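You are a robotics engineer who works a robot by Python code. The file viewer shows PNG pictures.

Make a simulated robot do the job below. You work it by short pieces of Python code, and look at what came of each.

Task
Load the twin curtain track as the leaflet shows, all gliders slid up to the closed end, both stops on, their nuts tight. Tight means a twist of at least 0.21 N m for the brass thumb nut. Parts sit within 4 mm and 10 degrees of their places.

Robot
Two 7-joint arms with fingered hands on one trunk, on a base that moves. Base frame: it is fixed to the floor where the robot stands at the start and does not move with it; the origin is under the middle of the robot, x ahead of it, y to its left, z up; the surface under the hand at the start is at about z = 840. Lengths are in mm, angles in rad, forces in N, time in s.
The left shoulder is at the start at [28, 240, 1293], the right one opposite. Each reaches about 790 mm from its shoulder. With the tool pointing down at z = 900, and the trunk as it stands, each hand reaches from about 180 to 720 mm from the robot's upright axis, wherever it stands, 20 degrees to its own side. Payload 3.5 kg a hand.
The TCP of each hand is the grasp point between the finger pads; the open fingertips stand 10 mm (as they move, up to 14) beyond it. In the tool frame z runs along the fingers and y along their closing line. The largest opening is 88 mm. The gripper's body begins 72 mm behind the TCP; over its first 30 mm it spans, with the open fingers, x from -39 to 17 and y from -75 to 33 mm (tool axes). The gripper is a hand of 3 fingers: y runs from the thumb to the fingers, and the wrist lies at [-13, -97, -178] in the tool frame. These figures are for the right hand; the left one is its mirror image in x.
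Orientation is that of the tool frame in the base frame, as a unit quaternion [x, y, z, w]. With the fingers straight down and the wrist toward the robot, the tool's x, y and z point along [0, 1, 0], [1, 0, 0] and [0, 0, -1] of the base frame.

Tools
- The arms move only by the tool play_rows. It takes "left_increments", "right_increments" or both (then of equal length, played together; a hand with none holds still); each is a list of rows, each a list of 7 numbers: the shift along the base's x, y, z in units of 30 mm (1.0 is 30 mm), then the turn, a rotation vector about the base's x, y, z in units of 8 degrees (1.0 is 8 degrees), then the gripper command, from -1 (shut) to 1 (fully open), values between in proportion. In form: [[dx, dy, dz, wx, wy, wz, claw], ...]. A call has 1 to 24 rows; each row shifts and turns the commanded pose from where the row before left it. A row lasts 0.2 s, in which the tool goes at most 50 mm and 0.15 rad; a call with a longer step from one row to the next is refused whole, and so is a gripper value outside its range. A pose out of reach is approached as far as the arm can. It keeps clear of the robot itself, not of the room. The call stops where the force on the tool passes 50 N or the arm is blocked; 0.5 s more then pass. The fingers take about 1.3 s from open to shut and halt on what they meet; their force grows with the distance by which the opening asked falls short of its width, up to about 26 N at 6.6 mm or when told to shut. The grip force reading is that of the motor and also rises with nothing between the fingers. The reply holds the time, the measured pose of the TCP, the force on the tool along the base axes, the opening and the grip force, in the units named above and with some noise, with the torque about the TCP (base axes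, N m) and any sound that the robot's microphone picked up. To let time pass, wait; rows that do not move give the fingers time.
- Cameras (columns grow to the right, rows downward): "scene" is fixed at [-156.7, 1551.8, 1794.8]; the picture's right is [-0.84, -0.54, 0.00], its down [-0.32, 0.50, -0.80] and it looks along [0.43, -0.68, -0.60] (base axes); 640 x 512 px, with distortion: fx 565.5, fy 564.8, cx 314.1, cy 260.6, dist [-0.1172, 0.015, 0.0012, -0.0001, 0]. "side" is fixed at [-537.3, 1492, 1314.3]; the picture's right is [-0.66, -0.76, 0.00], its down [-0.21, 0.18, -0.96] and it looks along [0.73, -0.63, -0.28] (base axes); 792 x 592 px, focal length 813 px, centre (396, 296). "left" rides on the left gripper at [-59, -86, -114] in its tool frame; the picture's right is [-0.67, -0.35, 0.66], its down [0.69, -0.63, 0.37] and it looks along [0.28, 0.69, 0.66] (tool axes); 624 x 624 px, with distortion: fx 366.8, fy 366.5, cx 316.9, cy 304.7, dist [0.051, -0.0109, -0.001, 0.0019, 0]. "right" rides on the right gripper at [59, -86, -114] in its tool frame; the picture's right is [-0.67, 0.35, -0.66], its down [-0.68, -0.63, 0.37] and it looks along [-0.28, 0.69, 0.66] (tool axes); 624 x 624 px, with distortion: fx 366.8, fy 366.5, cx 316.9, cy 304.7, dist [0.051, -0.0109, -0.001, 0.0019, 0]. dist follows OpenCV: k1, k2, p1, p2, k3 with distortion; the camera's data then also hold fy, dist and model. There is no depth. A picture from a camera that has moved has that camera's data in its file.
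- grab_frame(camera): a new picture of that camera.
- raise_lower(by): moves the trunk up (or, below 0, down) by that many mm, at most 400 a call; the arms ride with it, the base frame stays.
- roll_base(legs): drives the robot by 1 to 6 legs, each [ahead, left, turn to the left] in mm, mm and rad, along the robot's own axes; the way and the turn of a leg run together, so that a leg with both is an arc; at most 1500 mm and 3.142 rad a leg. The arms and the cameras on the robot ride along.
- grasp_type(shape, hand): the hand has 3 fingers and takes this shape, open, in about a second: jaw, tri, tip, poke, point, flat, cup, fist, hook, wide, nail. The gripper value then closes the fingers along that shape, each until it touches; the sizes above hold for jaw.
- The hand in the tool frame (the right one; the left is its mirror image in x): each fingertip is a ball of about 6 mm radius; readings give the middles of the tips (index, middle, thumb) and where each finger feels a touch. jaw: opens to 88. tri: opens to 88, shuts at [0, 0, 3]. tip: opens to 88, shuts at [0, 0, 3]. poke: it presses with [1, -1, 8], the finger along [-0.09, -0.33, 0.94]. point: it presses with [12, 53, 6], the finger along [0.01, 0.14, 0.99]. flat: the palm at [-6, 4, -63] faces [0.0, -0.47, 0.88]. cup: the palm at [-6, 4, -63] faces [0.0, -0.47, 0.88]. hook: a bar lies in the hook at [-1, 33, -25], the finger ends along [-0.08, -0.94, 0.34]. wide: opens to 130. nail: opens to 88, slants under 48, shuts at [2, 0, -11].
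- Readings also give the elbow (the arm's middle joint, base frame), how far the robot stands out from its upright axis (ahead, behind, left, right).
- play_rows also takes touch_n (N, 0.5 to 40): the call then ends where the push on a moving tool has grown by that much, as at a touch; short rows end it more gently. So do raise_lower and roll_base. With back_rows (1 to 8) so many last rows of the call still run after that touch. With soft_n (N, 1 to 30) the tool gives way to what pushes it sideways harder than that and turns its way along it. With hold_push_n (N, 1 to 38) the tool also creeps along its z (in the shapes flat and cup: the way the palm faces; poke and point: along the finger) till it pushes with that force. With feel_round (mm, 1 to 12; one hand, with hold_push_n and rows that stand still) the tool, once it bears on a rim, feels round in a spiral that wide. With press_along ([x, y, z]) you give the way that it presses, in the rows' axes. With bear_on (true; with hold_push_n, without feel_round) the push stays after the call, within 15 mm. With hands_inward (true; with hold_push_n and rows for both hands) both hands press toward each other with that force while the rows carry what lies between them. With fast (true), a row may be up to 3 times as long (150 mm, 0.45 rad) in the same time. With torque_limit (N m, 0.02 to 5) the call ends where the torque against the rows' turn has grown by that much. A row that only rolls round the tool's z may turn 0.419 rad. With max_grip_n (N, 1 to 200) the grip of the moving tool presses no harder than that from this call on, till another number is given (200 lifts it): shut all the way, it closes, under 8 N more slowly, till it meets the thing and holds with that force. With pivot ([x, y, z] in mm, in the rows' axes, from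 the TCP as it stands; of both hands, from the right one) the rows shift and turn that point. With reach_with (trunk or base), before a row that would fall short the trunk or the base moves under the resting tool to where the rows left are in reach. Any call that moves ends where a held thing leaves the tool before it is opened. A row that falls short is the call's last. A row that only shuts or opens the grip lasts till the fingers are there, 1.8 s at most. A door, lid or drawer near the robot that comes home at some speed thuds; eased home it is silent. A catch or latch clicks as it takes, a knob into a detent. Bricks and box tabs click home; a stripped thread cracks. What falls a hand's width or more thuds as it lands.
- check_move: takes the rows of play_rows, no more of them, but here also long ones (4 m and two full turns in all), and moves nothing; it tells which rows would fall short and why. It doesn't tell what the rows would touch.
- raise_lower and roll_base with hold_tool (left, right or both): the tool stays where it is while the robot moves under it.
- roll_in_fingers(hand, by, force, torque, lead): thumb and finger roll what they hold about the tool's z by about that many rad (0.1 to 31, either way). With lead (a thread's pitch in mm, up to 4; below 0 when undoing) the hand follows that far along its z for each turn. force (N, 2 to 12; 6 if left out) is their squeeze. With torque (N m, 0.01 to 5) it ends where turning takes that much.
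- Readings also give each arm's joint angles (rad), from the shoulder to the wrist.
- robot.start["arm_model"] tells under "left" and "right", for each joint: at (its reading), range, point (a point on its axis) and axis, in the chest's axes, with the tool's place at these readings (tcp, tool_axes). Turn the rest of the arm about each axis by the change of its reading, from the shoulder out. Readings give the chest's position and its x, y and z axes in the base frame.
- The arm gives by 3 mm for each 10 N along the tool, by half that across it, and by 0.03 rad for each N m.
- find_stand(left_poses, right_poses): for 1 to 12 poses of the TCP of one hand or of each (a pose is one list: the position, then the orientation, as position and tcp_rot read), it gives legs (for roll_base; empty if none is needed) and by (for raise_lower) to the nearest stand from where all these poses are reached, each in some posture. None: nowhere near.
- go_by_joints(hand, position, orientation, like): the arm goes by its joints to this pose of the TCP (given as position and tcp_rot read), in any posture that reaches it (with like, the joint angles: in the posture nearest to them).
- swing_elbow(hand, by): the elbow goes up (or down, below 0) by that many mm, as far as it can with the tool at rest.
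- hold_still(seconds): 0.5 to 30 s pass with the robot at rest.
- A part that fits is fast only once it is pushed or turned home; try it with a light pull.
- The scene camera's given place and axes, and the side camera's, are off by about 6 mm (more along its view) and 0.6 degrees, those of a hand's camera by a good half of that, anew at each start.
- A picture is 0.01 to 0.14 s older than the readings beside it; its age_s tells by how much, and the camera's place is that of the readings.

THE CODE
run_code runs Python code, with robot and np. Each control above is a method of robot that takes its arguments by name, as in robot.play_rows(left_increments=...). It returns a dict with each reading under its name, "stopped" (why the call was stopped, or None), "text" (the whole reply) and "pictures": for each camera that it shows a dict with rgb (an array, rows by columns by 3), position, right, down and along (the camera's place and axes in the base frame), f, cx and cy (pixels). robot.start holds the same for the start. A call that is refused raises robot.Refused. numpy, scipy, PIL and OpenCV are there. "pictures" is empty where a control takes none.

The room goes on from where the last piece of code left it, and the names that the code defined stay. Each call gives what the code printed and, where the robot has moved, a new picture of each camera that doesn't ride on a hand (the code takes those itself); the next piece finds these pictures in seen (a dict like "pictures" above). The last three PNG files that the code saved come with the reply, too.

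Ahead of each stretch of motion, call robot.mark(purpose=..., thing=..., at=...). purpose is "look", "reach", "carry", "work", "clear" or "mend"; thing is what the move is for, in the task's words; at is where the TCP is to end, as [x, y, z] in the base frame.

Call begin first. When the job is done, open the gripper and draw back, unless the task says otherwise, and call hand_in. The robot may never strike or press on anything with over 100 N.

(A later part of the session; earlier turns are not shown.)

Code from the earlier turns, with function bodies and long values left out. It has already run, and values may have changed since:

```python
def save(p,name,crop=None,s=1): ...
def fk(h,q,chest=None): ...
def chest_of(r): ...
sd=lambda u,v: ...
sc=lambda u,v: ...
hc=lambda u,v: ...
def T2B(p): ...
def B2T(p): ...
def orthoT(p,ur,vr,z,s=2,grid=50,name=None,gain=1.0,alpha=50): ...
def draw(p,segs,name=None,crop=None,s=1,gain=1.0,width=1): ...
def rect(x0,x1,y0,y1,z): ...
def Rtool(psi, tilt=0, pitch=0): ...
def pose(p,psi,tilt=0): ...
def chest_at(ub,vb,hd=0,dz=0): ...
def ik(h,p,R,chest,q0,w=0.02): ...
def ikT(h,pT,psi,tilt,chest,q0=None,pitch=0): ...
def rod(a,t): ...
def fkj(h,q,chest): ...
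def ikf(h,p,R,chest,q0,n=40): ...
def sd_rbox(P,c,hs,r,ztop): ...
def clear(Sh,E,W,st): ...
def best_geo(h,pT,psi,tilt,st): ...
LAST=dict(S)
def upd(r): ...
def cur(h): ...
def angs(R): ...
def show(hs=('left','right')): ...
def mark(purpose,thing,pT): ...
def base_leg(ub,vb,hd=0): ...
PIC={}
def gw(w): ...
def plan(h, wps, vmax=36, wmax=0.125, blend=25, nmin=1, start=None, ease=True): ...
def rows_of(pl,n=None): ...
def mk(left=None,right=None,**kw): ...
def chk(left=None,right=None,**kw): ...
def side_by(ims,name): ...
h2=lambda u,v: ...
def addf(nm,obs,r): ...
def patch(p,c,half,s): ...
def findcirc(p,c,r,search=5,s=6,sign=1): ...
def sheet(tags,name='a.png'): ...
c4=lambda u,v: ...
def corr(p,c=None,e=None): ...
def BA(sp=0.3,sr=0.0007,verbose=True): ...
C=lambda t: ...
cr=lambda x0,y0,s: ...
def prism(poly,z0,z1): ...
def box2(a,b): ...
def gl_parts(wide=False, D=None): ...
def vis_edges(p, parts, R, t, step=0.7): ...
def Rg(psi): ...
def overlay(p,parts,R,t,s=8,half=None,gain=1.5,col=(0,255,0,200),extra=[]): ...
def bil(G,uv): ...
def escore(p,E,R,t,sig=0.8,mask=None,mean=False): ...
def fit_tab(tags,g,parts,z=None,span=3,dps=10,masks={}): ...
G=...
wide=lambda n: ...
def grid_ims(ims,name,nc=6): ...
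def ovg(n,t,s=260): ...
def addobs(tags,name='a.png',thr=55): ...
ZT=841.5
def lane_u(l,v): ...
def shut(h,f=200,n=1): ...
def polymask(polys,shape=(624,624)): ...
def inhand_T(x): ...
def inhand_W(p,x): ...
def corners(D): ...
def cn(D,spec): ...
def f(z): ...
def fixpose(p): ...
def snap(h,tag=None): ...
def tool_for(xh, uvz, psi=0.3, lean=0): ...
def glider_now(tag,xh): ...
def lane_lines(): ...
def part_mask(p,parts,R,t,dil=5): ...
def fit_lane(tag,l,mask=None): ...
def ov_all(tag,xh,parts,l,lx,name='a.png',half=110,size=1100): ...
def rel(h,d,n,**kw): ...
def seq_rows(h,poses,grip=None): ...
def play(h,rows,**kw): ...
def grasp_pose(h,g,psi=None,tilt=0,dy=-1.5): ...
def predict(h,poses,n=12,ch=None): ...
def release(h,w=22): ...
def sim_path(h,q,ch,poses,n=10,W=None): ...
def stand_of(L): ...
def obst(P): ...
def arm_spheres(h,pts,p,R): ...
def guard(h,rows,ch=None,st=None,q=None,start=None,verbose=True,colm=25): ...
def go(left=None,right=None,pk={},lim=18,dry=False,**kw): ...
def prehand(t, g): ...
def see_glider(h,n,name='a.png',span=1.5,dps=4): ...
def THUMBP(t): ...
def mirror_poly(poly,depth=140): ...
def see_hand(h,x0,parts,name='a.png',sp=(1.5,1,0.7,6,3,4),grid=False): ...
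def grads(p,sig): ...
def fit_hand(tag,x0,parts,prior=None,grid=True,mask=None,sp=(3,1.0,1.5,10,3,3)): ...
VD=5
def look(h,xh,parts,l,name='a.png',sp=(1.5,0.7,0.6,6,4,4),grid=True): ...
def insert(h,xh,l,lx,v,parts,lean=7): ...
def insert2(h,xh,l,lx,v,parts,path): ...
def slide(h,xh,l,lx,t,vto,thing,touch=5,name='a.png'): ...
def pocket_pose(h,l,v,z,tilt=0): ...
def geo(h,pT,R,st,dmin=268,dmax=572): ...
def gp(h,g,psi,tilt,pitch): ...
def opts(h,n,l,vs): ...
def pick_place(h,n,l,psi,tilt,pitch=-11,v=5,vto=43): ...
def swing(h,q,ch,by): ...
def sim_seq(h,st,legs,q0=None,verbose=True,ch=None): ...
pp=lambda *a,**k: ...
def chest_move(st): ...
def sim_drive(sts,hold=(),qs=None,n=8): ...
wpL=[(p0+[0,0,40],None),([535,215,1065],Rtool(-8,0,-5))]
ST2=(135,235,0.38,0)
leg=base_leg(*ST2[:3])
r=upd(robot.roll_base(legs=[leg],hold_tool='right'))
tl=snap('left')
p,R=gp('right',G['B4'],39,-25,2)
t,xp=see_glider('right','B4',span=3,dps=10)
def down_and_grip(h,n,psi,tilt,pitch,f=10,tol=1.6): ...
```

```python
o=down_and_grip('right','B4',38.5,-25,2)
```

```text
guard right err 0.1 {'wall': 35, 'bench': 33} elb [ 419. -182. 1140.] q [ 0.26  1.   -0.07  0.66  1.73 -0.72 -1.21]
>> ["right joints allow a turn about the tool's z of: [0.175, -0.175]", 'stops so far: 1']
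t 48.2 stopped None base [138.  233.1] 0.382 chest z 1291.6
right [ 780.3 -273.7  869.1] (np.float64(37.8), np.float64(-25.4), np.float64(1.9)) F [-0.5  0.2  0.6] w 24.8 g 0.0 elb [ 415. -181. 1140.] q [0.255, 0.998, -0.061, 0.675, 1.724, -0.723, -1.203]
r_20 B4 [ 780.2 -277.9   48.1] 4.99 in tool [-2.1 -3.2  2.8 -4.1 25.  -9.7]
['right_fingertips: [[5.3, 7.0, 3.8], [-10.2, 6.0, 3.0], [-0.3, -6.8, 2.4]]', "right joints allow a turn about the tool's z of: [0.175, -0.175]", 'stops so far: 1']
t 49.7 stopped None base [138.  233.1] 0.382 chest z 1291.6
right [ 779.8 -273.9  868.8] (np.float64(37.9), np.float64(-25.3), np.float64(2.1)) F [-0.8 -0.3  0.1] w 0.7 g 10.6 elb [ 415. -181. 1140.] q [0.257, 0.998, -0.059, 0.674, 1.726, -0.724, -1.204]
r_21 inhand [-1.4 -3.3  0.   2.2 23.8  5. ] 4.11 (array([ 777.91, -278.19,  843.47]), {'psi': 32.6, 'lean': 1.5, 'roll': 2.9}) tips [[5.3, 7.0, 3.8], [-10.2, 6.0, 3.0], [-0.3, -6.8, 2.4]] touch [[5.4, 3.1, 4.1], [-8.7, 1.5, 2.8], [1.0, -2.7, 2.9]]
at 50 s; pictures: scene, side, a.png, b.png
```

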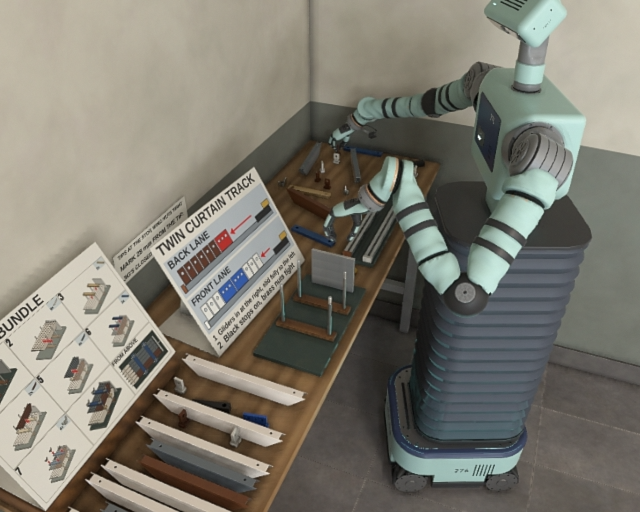

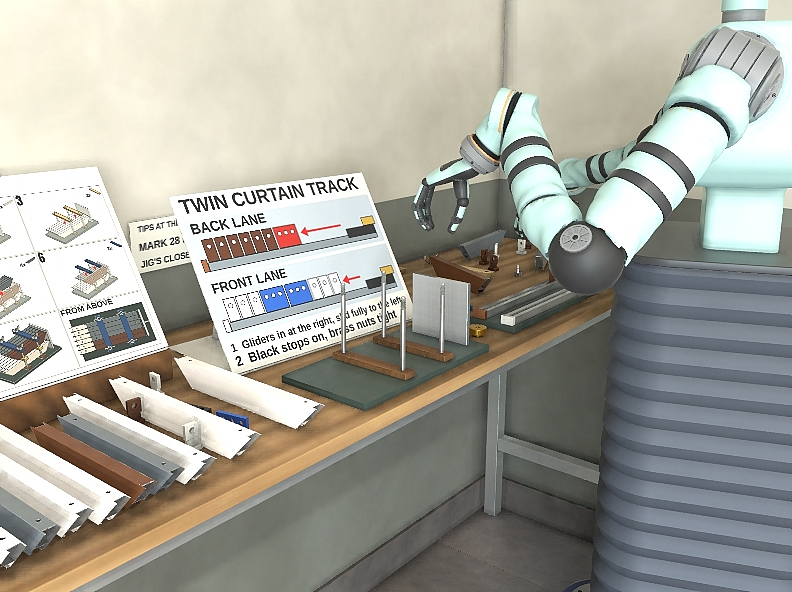

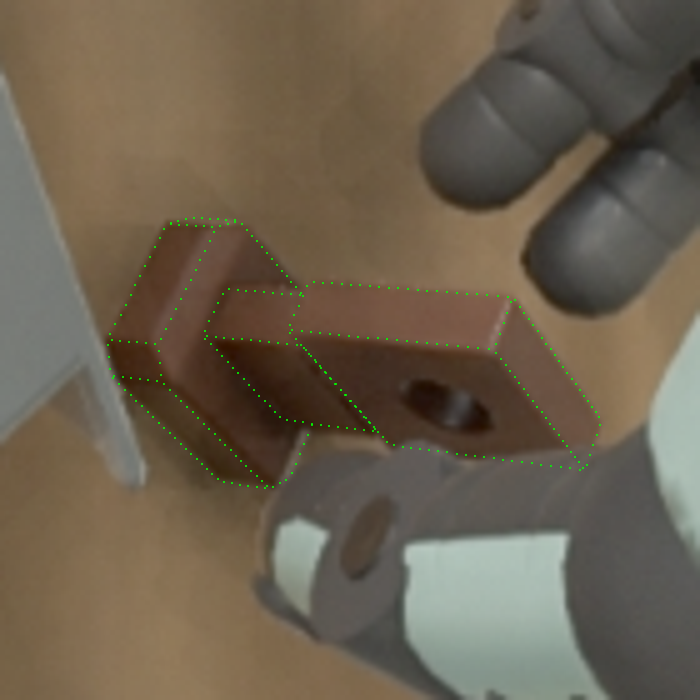

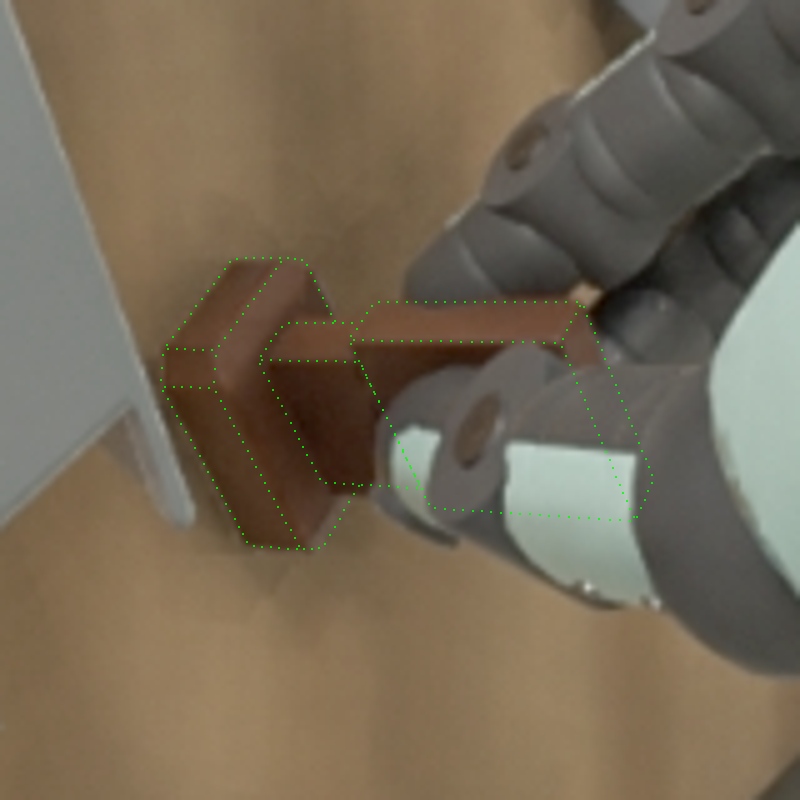

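```python
def redepth(t,x,parts):
    p=C(t); R,tt=inhand_W(p,x); low=(parts[0][0]@R.T+tt)[:,2].min()
    vw=p['tcp']+p['R']@x[:3]-p['position']; vw/=np.linalg.norm(vw); vt=p['R'].T@vw
    vf=tt-p['position']; k=np.linalg.norm(vf)/np.linalg.norm(p['tcp']+p['R']@x[:3]-p['position']); vf/=np.linalg.norm(vf)
    d1=(ZT+0.3-low)/(vf[2]*k); ds=[d1]
    tc=p['touch']
    if tc is not None and len(tc)==3 and all(q is not None and len(q)==3 for q in tc):
        ym=((tc[0][1]+tc[1][1])/2+tc[2][1])/2; ds.append((ym-1.9-x[1])/vt[1])
    d=np.mean(ds); x0=x.copy(); x0[:3]+=d*vt
    x2,s=fit_hand(t,x0,parts,grid=False,sp=(0.3,0.2,0.2,20,20,20)); print('depth cues',np.round(ds,1),'->',x2.round(1),round(s,2)); return x2
t,XR=o; XR=redepth(t,XR,gl_parts())
def carry(h,xh,l,v,thing,parts,via=[],lift=60,dry=False,lean=6,over=48):
    p1,R1=tool_for(xh,[lane_u(l,v)-1.8,v,871.3],lean=lean); p0=B2T(cur(h)[0])
    wp=[(p0+[0,0,lift],None)]+via+[(p1+[0,0,over],R1),(p1,R1)]
    if dry: go(**{h:wp},pk=dict(blend=14),dry=True); chk(**{h:wp}); return
    mark('carry',thing,p1); r=go(**{h:wp},pk=dict(blend=14))
    return look(h,xh,parts,l,sp=(1.5,0.4,0.5,6,4,4))
t,XR,lx=carry('right',XR,'B',VD,'brown glider',gl_parts(),lift=65)
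```

```text
depth cues [1.5 2.2] -> [-2.1 -2.3  1.4  3.2 24.9  4.9] 4.1
 guard right err 0.2 {'wall': 37, 'bench': 50} elb [ 262. -170. 1052.] q [-0.24  0.67 -0.36  2.28  0.45 -1.95  1.3 ]
>> ["right joints allow a turn about the tool's z of: [1.396, -5.585]", 'stops so far: 1']
t 53.7 stopped None base [138.  233.1] 0.382 chest z 1290.9
right [523.5   7.  896. ] (np.float64(5.9), np.float64(-24.6), np.float64(4.1)) F [-0.2 -0.1  0. ] w 0.8 g 10.2 elb [ 262. -169. 1054.] q [-0.243, 0.674, -0.351, 2.286, 0.464, -1.946, 1.288]
r_22 inhand [ 0.5 -2.8  1.9  5.9 26.  11.3] 4.3 foot [517.36   7.41 869.85] {'psi': -6.3, 'lean': 7.6, 'roll': -1.3} lane [-0.68  1.1  -0.88 -0.15] 5.2 du -2.12 dz 4.23 tips [[4.8, 5.6, 3.1], [-8.2, 5.2, 3.3], [1.1, -5.2, 1.9]]
at 54 s; pictures: scene, side, a.png
```

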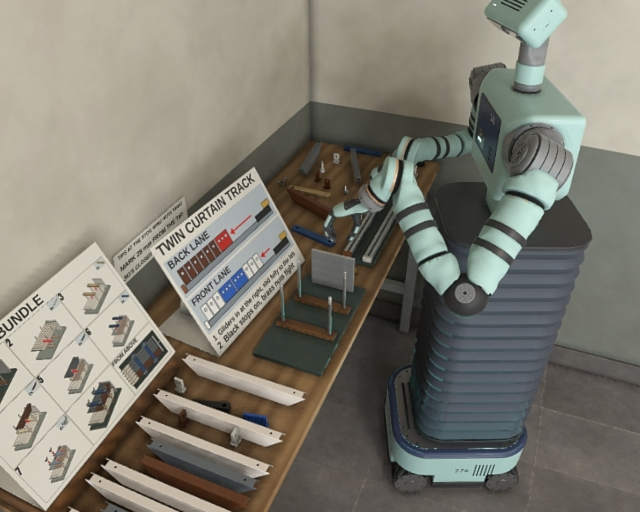

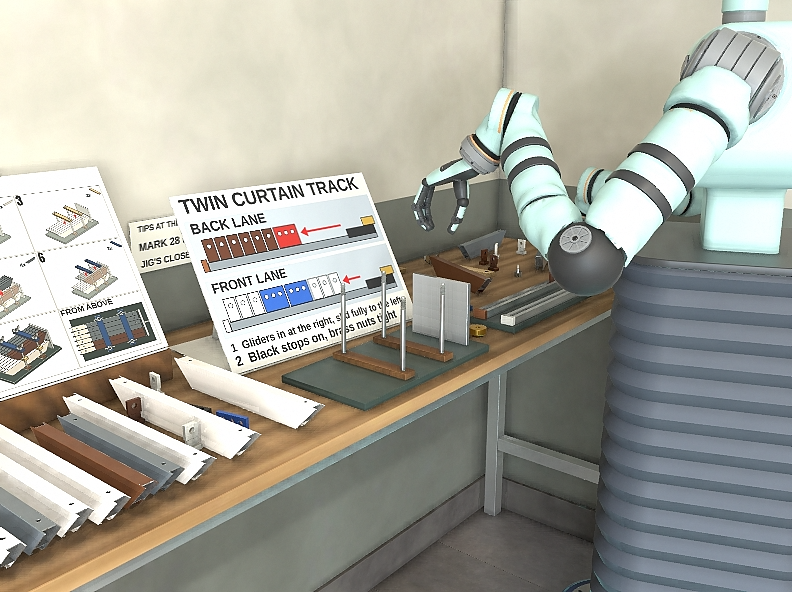

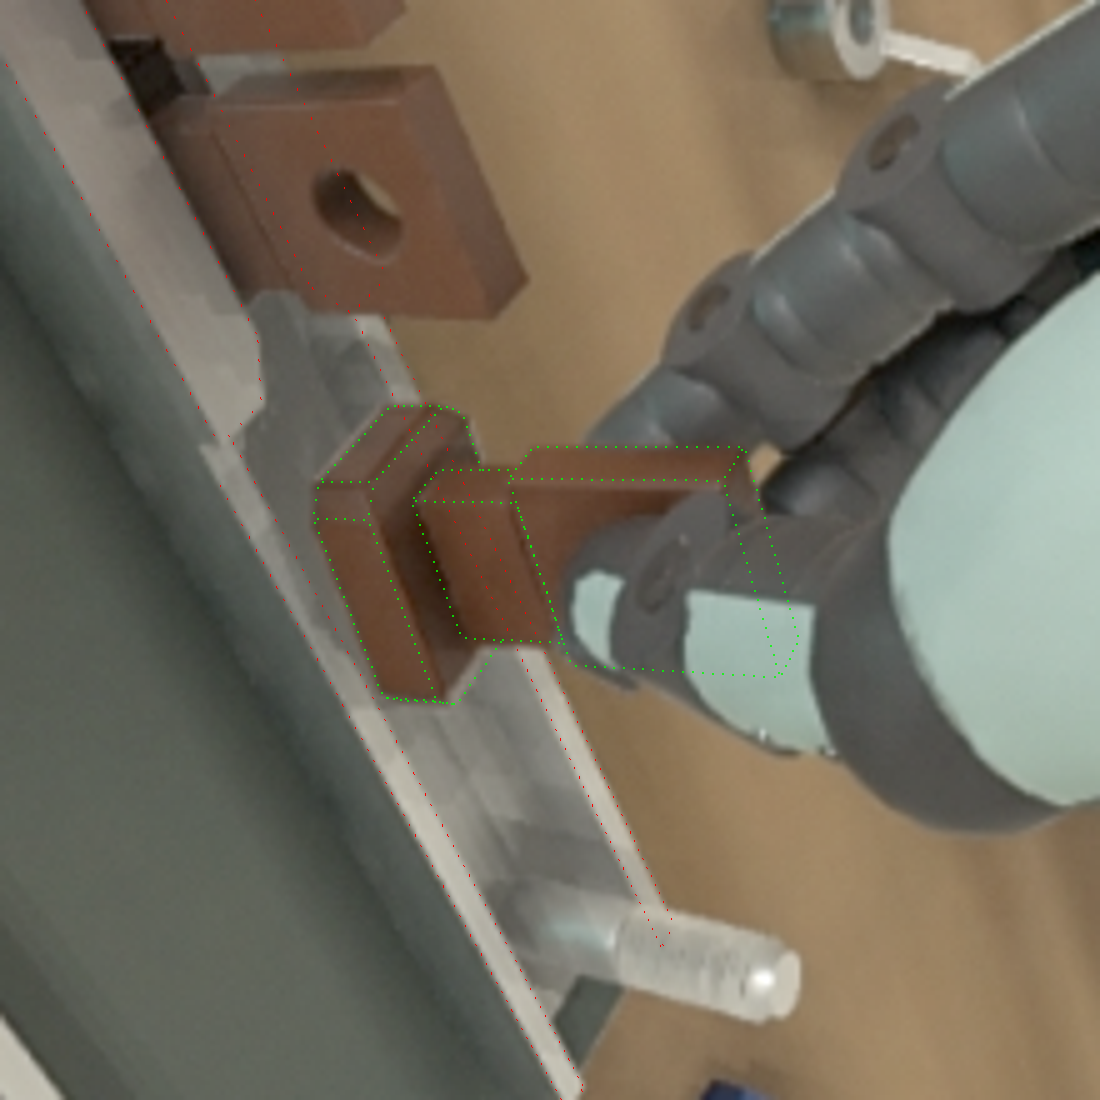

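```python
PATH=[(-1.6,2.6,7),(-0.9,0.8,7),(0.3,-0.3,7),(1.3,-1.4,7),(1.7,-2.7,5.5),(1.1,-4.3,3),(0.4,-5.7,1),(0.1,-6.7,0)]
t,lx,r=insert2('right',XR,'B',lx,6,gl_parts(),PATH)
```

```text
>> ['stops so far: 1']
t 55.7 stopped None base [138.  233.1] 0.382 chest z 1292.4
right [523.1   6.7 887.4] (np.float64(12.3), np.float64(-26.7), np.float64(-3.5)) F [ 0.8 -0.4  0.4] w 0.0 g 9.9 elb [ 257. -199. 1076.] q [-0.293, 0.789, -0.483, 2.279, 0.187, -1.703, 1.312]
r_23 foot [520.37   5.25 859.31] {'psi': 0.2, 'lean': -0.3, 'roll': 0.2} lane [-1.73  2.85 -0.6  -0.07] du 1.92 dz -6.59
at 56 s; pictures: scene, side, a.png
```

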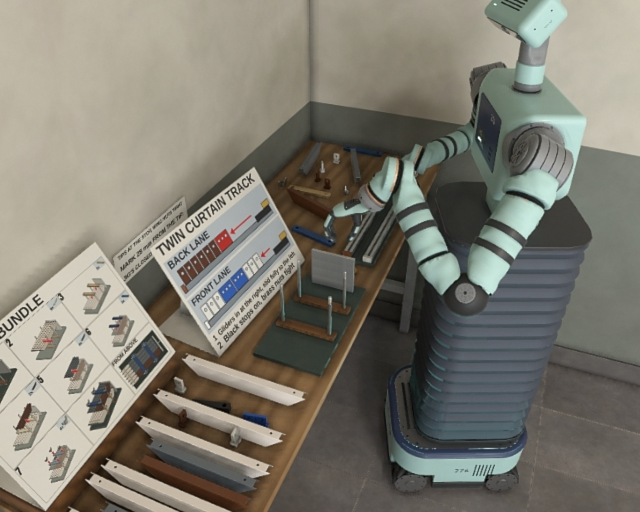

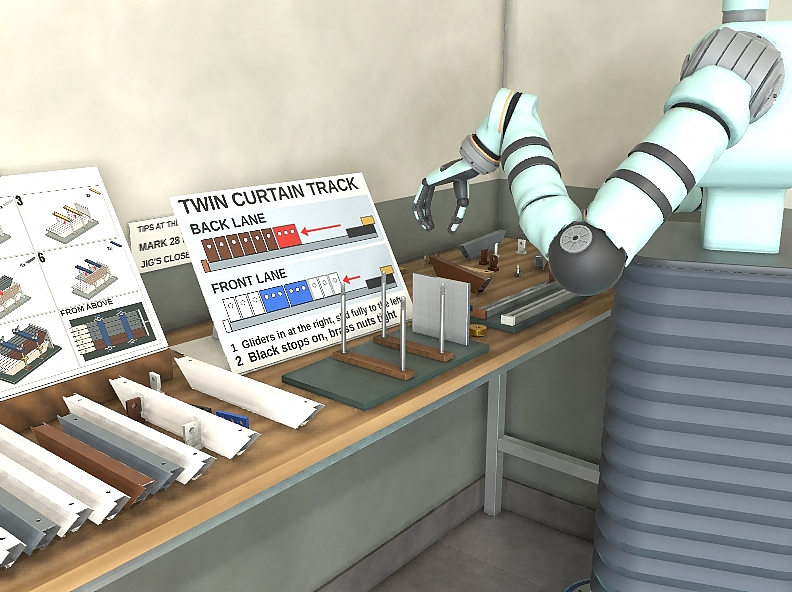

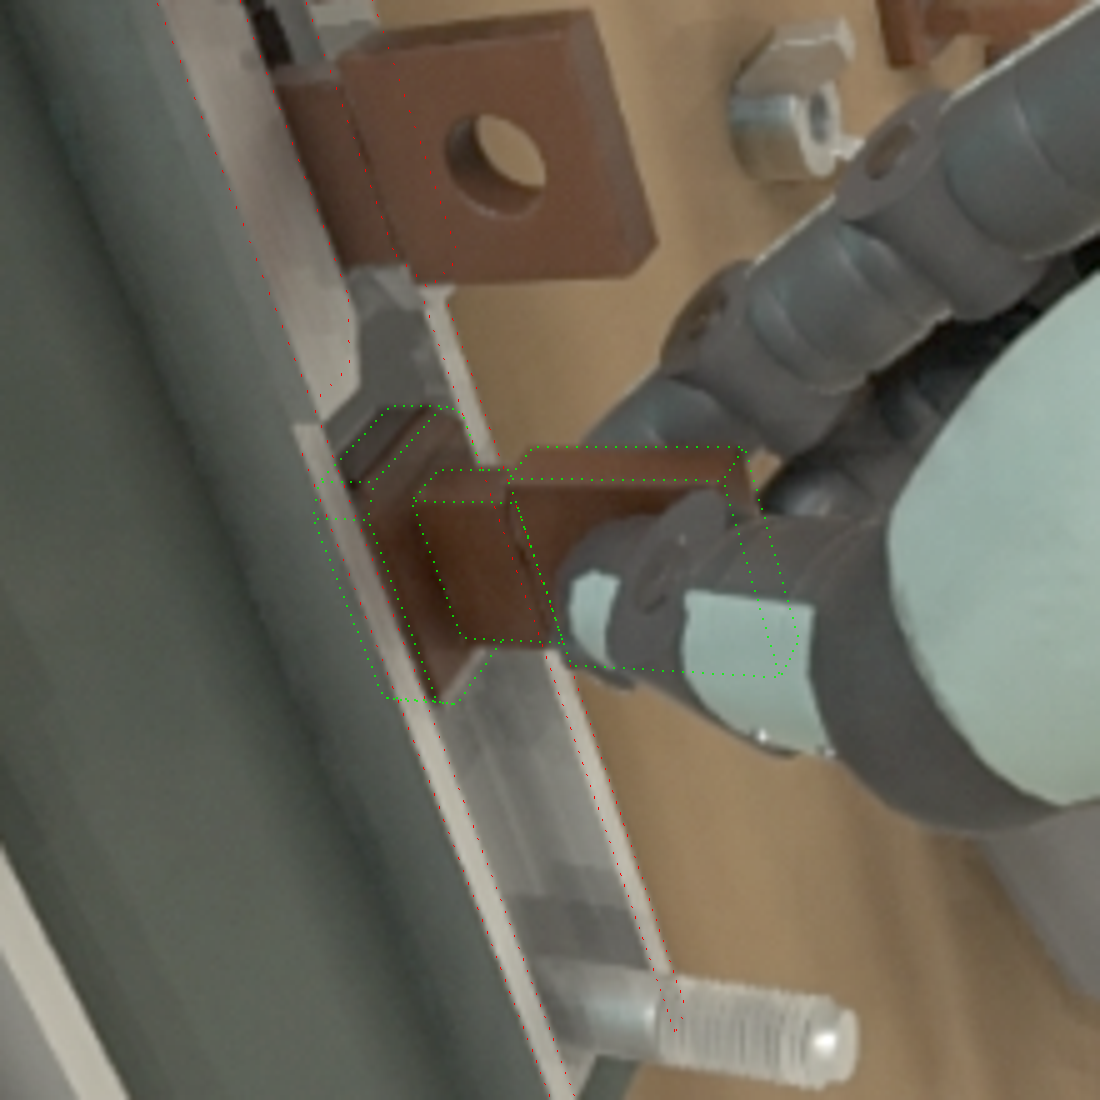

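```python
def slide(h,xh,l,lx,t,vto,thing,touch=5,name='a.png',k=0.8):
    g,a=glider_now(t,xh); p=C(t); vw=g-B2T(p['position']); du=g[0]-lane_u(l,g[1])-lx[0]
    g=g-k*du*vw/vw[0]; dzf=866.5+lx[2]-6.9-g[2]; dzf=float(np.clip(dzf,-3,1.2)); print('depth-corrected foot',g.round(1),'dz move',round(dzf,1))
    dv=vto+lx[1]-g[1]; n=int(np.ceil(dv/5))
    mark('work',thing,B2T(cur(h)[0])+[0,dv,dzf])
    rows=[list(map(float,np.r_[T2B([-0.0052*dv/n,dv/n*(0.4 if i==0 else 1+0.6/(n-1)),dzf*(i<1)])/30,0,0,0,-1])) for i in range(n)]
    for i in range(0,n,24):
        r=play(h,rows[i:i+24],touch_n=touch)
        if r['stopped']: break
    t=snap(h); print(t,glider_now(t,xh)); draw(C(t),[],name,(130,220,510,600),3,1.5); return t,r
t,r=slide('right',XR,'B',lx,t,42,'brown gliders')
```

```text
depth-corrected foot [518.8   6.4 860.7] dz move -1.7
>> ['stops so far: 1']
t 57.8 stopped None base [138.  233.1] 0.382 chest z 1292.4
right [522.2  44.8 885.6] (np.float64(12.3), np.float64(-26.7), np.float64(-3.5)) F [-0.2 -0.2  0.2] w 0.0 g 10.0 elb [ 260. -159. 1049.] q [-0.225, 0.656, -0.536, 2.25, 0.159, -1.801, 1.29]
r_24 (array([520.91,  42.91, 857.  ]), {'psi': 0.2, 'lean': -0.4, 'roll': 0.3})
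at 58 s; pictures: scene, side, a.png
```

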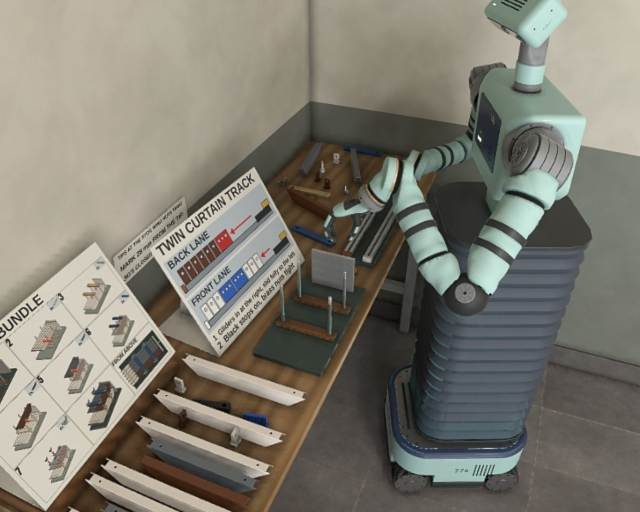

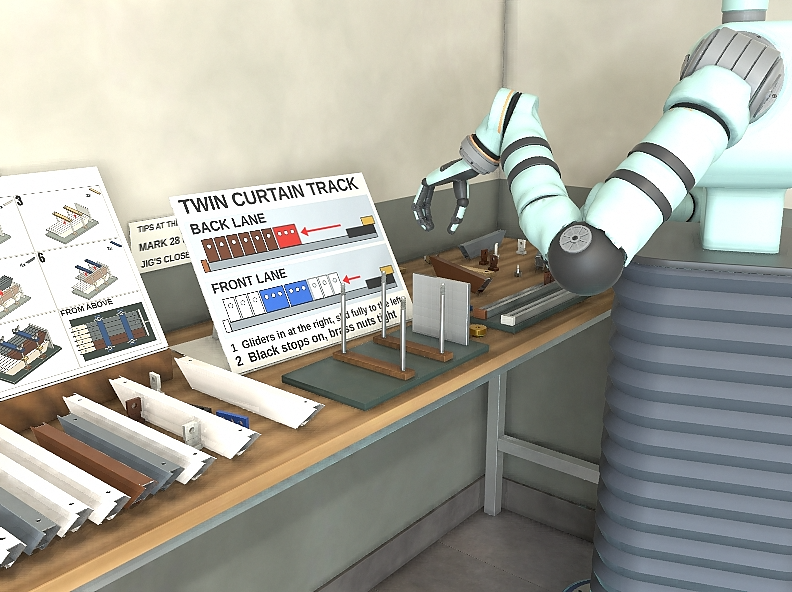

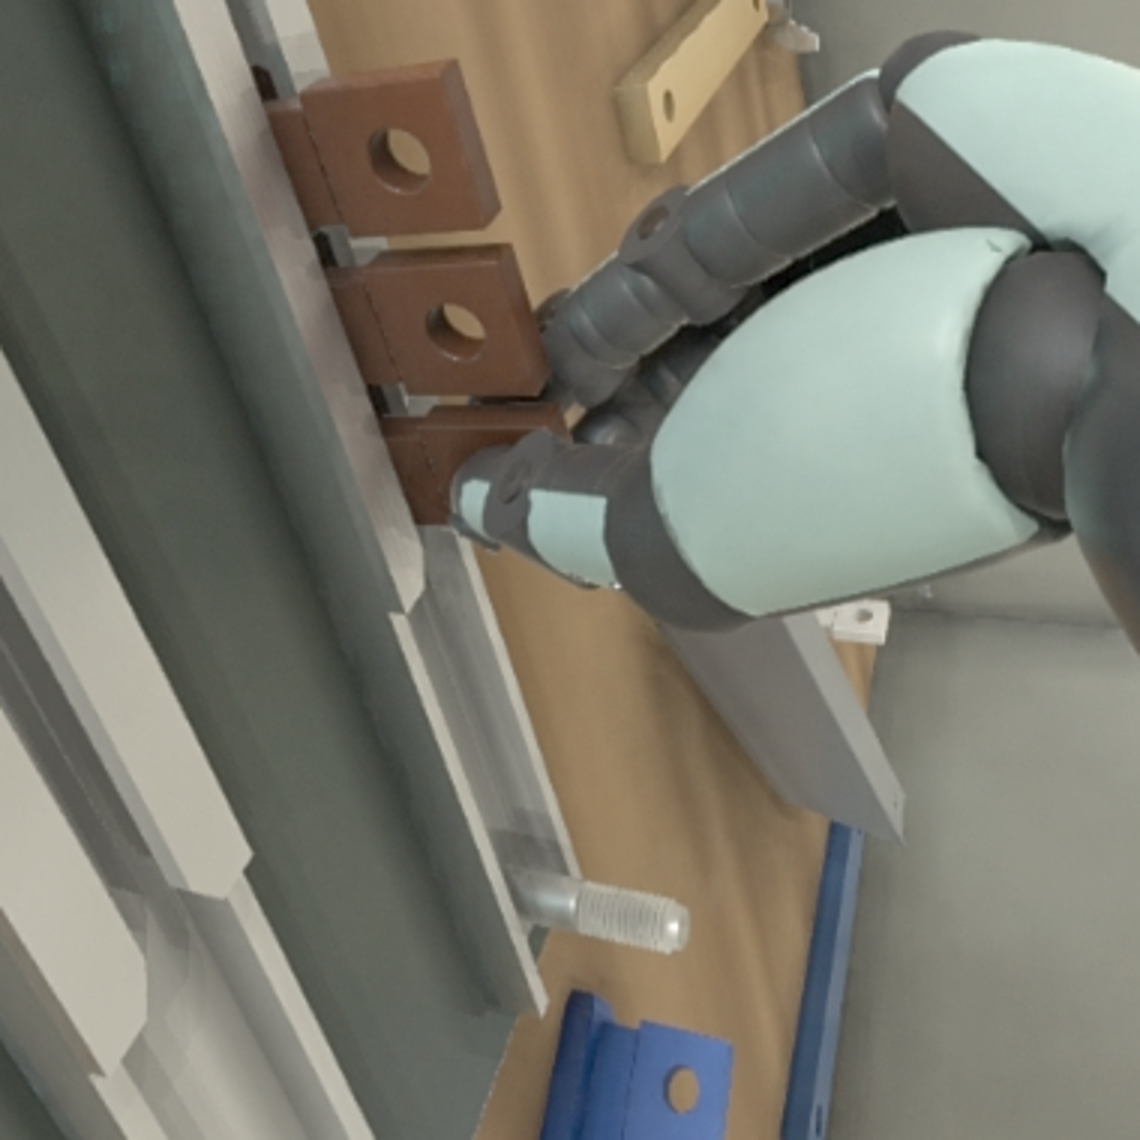

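```python
for n in ('W1','W2'): print(n,G[n].round(1),fit_tab(['r_19'],G[n],gl_parts(),span=1.5,dps=4))
legs=pp('B3','B',-5,0)+pp('B2','B',-94,10)+pp('W2','F',-90,20)+pp('W1','F',23,15)+pp('W4','F',26,15)
print(sim_seq('right',stand_of(LAST),legs,ch=chest_of(LAST))[:2])
def reach_grip(h,n,thing,psi,tilt,pitch=-10,f=10,tol=1.6,rel=True,via=[],up=42,over=45,other=None):
    p,R=gp(h,G[n],psi,tilt,pitch); p0=B2T(cur(h)[0])
    wp=([(p0+[0,0,up],None)] if up else [])+via+[(p+[0,0,over],R,gw(26)),(p,R)]
    kw={h:wp}
    if other: kw.update(other)
    if rel: mark('clear','glider in the lane',p0+[0,0,up]); release(h)
    mark('reach',thing,p); r=go(**kw,pk=dict(blend=12))
    if r['stopped']: return None
    return grip_here(h,n,f,tol)
def grip_here(h,n,f=10,tol=1.6):
    t,xp=see_glider(h,n); sx=-1.6 if h=='right' else 1.6; e=xp[:3]-[sx,-1.5,2.5]
    if abs(e[0])>tol*(2 if wide(n) else 1) or abs(e[1])>2.5 or abs(e[2])>2.5:
        print('off',e.round(1)); p,R=cur(h); go(**{h:[(B2T(p+R@e),None,gw(20))]},quiet=True); t,xp=see_glider(h,n,span=0)
    shut(h,f); x0=xp.copy(); x0[1]=-3.3; x0[2]-=0.7; x0[3]=9; x0[5]=0; parts=gl_parts(wide(n))
    t,x=see_hand(h,x0,parts,None,sp=(2,0.3,2,8,4,5),grid=True); x=redepth(t,x,parts)
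    overlay(C(t),parts,*inhand_W(C(t),x),800,half=95 if wide(n) else 80).save('b.png'); return x
XR=reach_grip('right','B3','brown glider',G['B3'][2],0)
```

```text
W1 [ 784.7 -129.5   22.6] (array([ 785.0879914 , -129.16421869,   27.47420654]), np.float64(6.5177122485624075))
W2 [ 761.9 -213.3   90.1] (array([ 761.94615145, -212.77248114,   86.66267558]), np.float64(6.010968417542925))
   B3 err 0.0 {'bench': 47} [ 384. -161. 1092.] [ 0.16  0.84 -0.24  1.4   0.48 -0.87  1.08]
   B3>B err 0.0 {'bench': 66} [ 208. -186. 1068.] [-0.43  0.66 -0.25  2.42  0.23 -1.45  1.38]
   B2 err 0.0 {'bench': 44, 'col': 32} [ 409.   67. 1042.] [ 0.52  0.06  0.4   1.12 -0.29 -2.    2.48]
   B2>B err 0.0 {'bench': 63, 'col': 32} [ 182. -191. 1077.] [-0.52  0.64 -0.14  2.4   0.29 -1.18  1.3 ]
   W2 err 0.0 {'bench': 38} [ 414.  -54. 1052.] [ 0.38  0.43  0.43  1.03 -0.19 -1.48  2.24]
   W2>F err 0.0 {'bench': 57} [ 102. -189. 1110.] [-0.79  0.57 -0.09  2.46  0.24 -0.82  1.16]
   W1 err 0.2 {'wall': 40, 'bench': 41} [ 480. -155. 1204.] [ 0.77  1.17 -1.76  0.68  0.4   0.74  1.31]
   W1>F err 0.1 {'wall': 39, 'bench': 61} [  85. -153. 1088.] [-0.78  0.41 -0.07  2.49  0.28 -0.95  0.99]
   W4 err 0.1 {'wall': 33, 'bench': 41} [ 118. -239. 1168.] [-0.9   0.77  0.27  1.83  2.11 -0.62 -0.85]
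   W4>F err 0.2 {'wall': 47, 'bench': 61, 'col': 43} [  54.  -67. 1064.] [-0.78  0.09  0.07  2.49  0.51 -1.01  0.55]
(np.float64(0.23639981895751627), {'wall': 33, 'back': 92, 'bench': 38, 'col': 32})
released 19.9 59.1
 guard right err 0.2 {'bench': 49, 'col': 60} elb [ 383. -156. 1087.] q [ 0.16  0.81 -0.2   1.39  0.51 -0.89  1.02]
>> ["right joints allow a turn about the tool's z of: [2.094, -0.524]", 'stops so far: 1']
t 61.8 stopped None base [138.  233.1] 0.382 chest z 1291.2
right [774.4 -57.3 869.1] (np.float64(-5.2), np.float64(0.2), np.float64(-9.9)) F [-0.2  0.2  0.4] w 24.0 g 0.1 elb [ 383. -158. 1086.] q [0.147, 0.81, -0.183, 1.407, 0.52, -0.897, 1.018]
r_25 B3 [773.  -56.6  -3.6] 4.44 in tool [-0.1 -2.3  2.1 10.  -0.1 -1.5]
['right_fingertips: [[4.3, 4.3, 3.9], [-8.7, 7.3, 2.7], [-0.2, -7.6, 2.7]]', "right joints allow a turn about the tool's z of: [2.094, -0.524]", 'stops so far: 1']
t 63.1 stopped None base [138.  233.1] 0.382 chest z 1291.2
right [774.2 -57.6 869. ] (np.float64(-5.1), np.float64(0.1), np.float64(-9.9)) F [-0.5  0.6  0.7] w 1.0 g 10.4 elb [ 383. -158. 1086.] q [0.147, 0.81, -0.183, 1.408, 0.518, -0.899, 1.018]
r_26 inhand [-0.2 -3.4  1.7  6.7  1.  -5.3] 4.16 (array([773.14, -56.61, 841.71]), {'psi': 0.2, 'lean': -3.3, 'roll': -0.6}) tips [[4.3, 4.3, 3.9], [-8.7, 7.3, 2.7], [-0.2, -7.6, 2.7]] touch [[3.9, -0.1, 2.9], [-10.4, 2.5, 2.6], [-0.3, -5.7, 5.4]]
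depth cues [-0.8 -1.4] -> [ 0.2 -4.   0.9  6.3  0.9 -5.5] 4.18
at 63 s; pictures: scene, side, a.png, b.png
```

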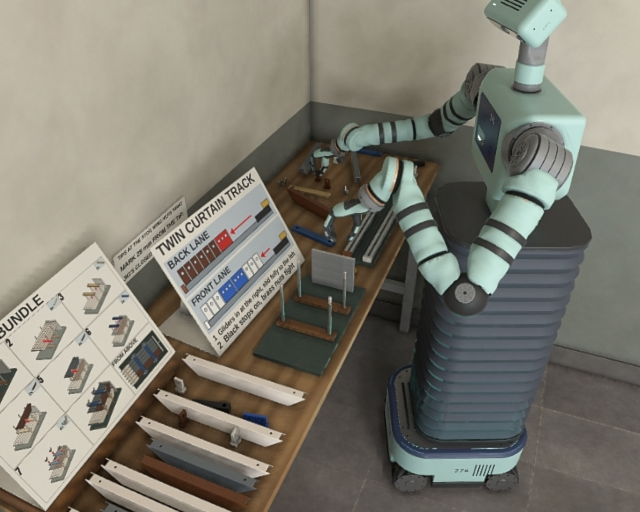

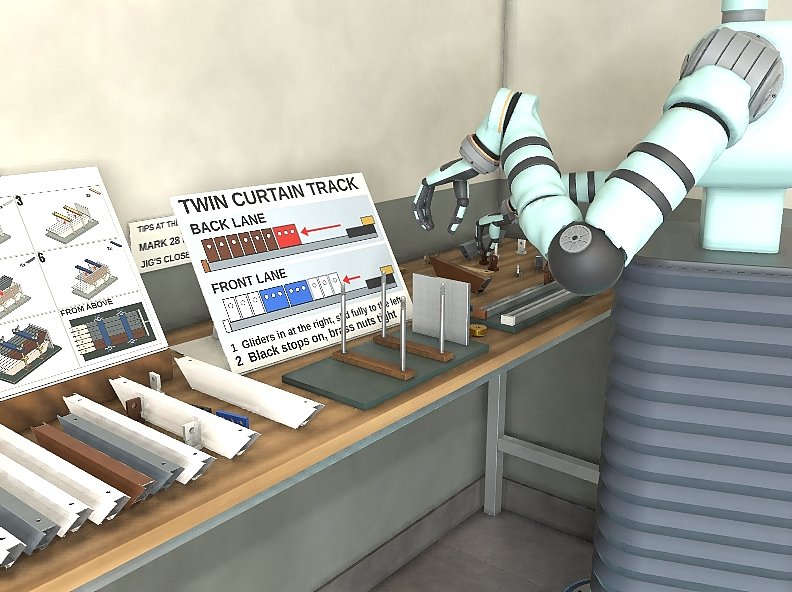

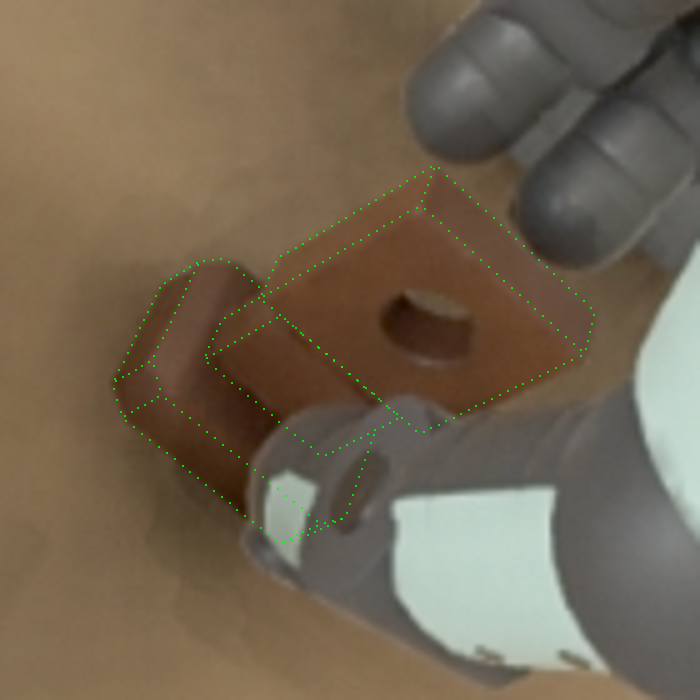

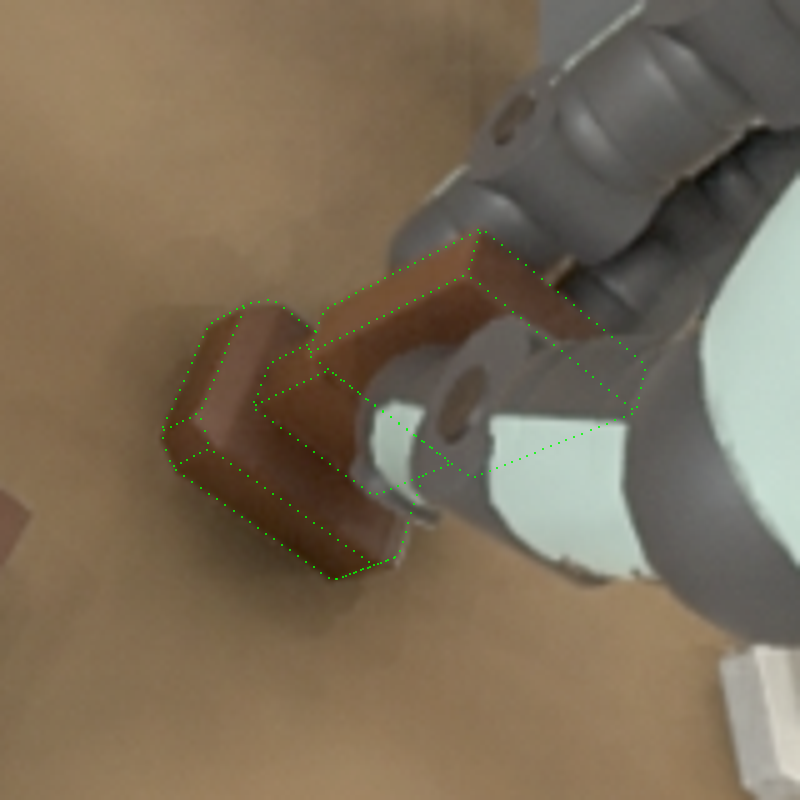

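```python
t,XR,lx=carry('right',XR,'B',VD,'brown glider',gl_parts(),lift=65)
```

```text
guard right err 0.3 {'bench': 65} elb [ 229. -204. 1081.] q [-0.4   0.75 -0.19  2.31  0.49 -1.53  1.46]
>> ["right joints allow a turn about the tool's z of: [1.396, -1.047]", 'stops so far: 1']
t 65.9 stopped None base [138.  233.1] 0.382 chest z 1292.0
right [524.8   5.5 897.8] (np.float64(-5.1), np.float64(-1.5), np.float64(-0.1)) F [-0.9  0.7  0.2] w 0.2 g 10.2 elb [ 231. -207. 1086.] q [-0.401, 0.773, -0.204, 2.318, 0.49, -1.532, 1.482]
r_27 inhand [ -0.   -4.1   1.6   8.1  -0.1 -10.2] 4.4 foot [516.45   4.97 870.44] {'psi': 5.0, 'lean': 8.0, 'roll': 1.5} lane [-1.52  1.16 -0.12 -0.11] 4.6 du -2.20 dz 4.06 tips [[4.0, 3.5, 3.6], [-9.2, 6.0, 2.7], [-0.9, -7.5, 2.2]]
at 66 s; pictures: scene, side, a.png
```

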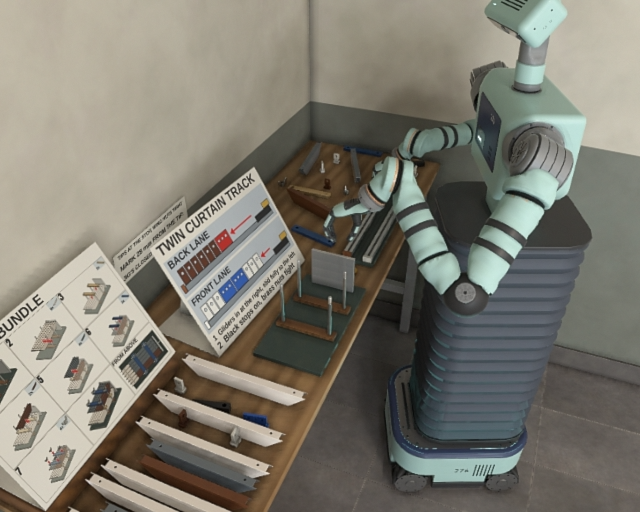

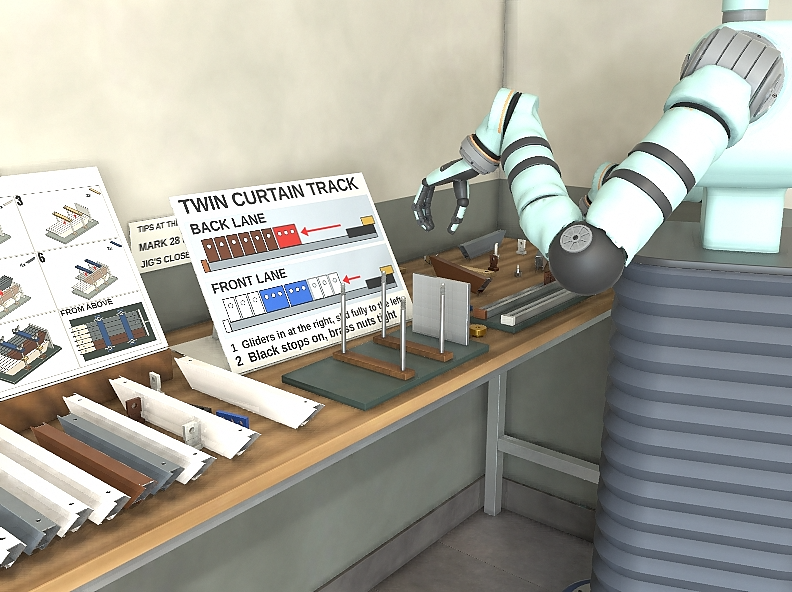

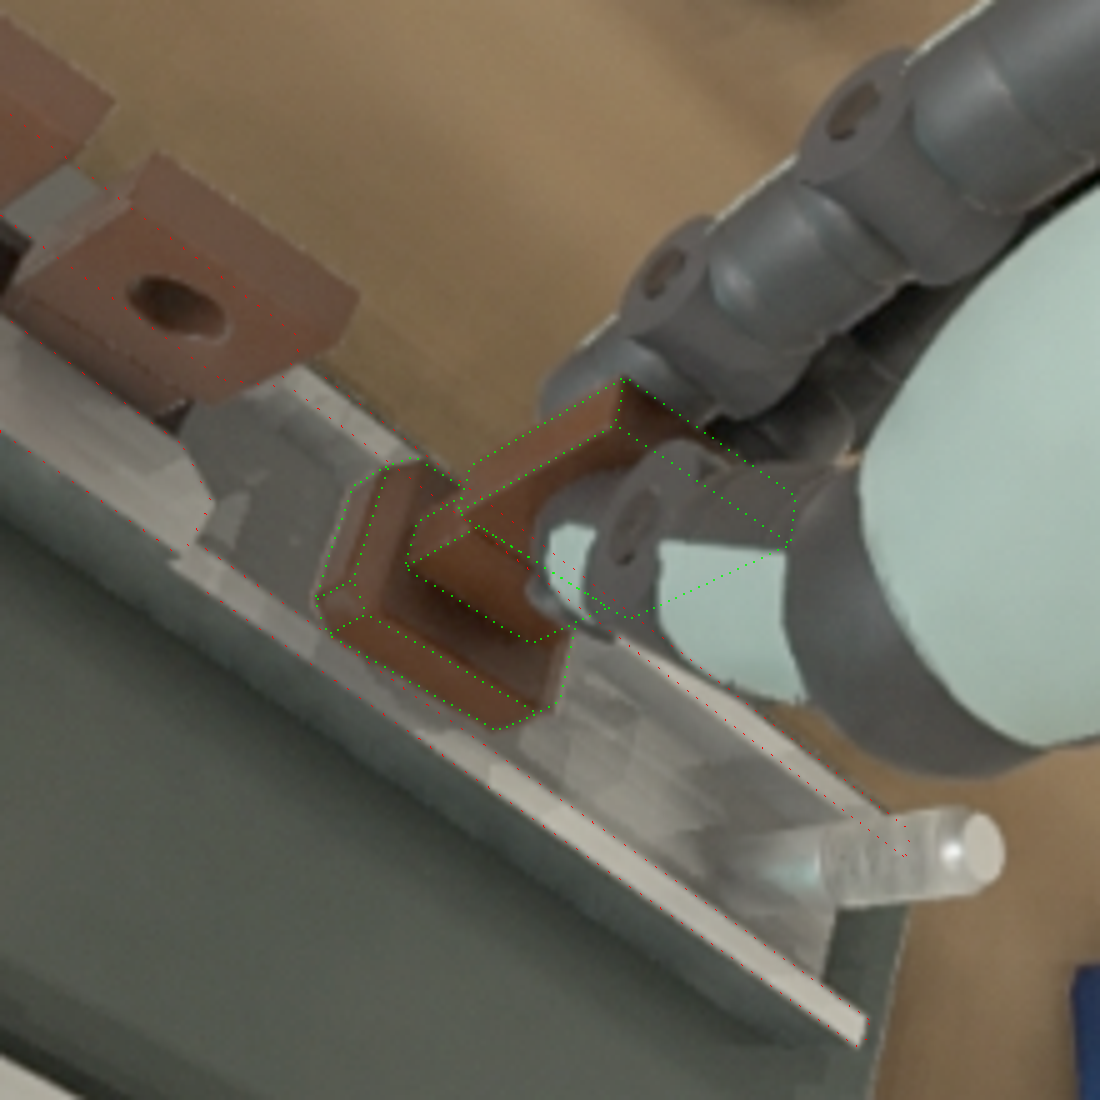

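```python
def put(h,xh,l,lx,v,vto,thing,parts):
    t,lx,r=insert2(h,xh,l,lx,v,parts,PATH)
    g,a=glider_now(t,xh); du=g[0]-lane_u(l,g[1])-lx[0]; dz=g[2]-866.5-lx[2]
    if dz>-5 or abs(du)>2.5: print('NOT DOWN'); return t,lx,r
    t,r=slide(h,xh,l,lx,t,vto,thing,name='b.png'); return t,lx,r
t,lx,r=put('right',XR,'B',lx,VD,42,'brown gliders',gl_parts())
```

```text
>> ['stops so far: 1']
t 68.0 stopped None base [138.  233.1] 0.382 chest z 1292.0
right [522.8   3.  888.2] (np.float64(-10.2), np.float64(1.1), np.float64(-7.9)) F [ 0.9 -1.5  0.5] w 1.2 g 10.1 elb [ 201. -196. 1078.] q [-0.473, 0.696, -0.248, 2.295, 0.183, -1.395, 1.571]
r_28 foot [517.18   5.73 859.99] {'psi': 0.2, 'lean': 0.1, 'roll': -0.3} lane [-3.03  2.78 -0.52 -0.08] du 0.04 dz -5.99
depth-corrected foot [517.1   5.8 860. ] dz move -1.0
>> ['stops so far: 1']
t 69.9 stopped stopped in row 7 (right hand): the force on the tool changed by as much as was asked; the commanded pose now lies on the row's line, as far along as the tool got base [138.1 233.2] 0.382 chest z 1291.7
right [523.6  25.1 886.5] (np.float64(-10.2), np.float64(1.1), np.float64(-7.9)) F [ 1.1 -0.9 -1.2] w 0.0 g 9.1 elb [ 207. -179. 1063.] q [-0.428, 0.644, -0.295, 2.293, 0.162, -1.459, 1.578]
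r_29 (array([519.72,  25.77, 859.79]), {'psi': 0.1, 'lean': 0.0, 'roll': -0.3})
at 70 s; pictures: scene, side, a.png, b.png
```

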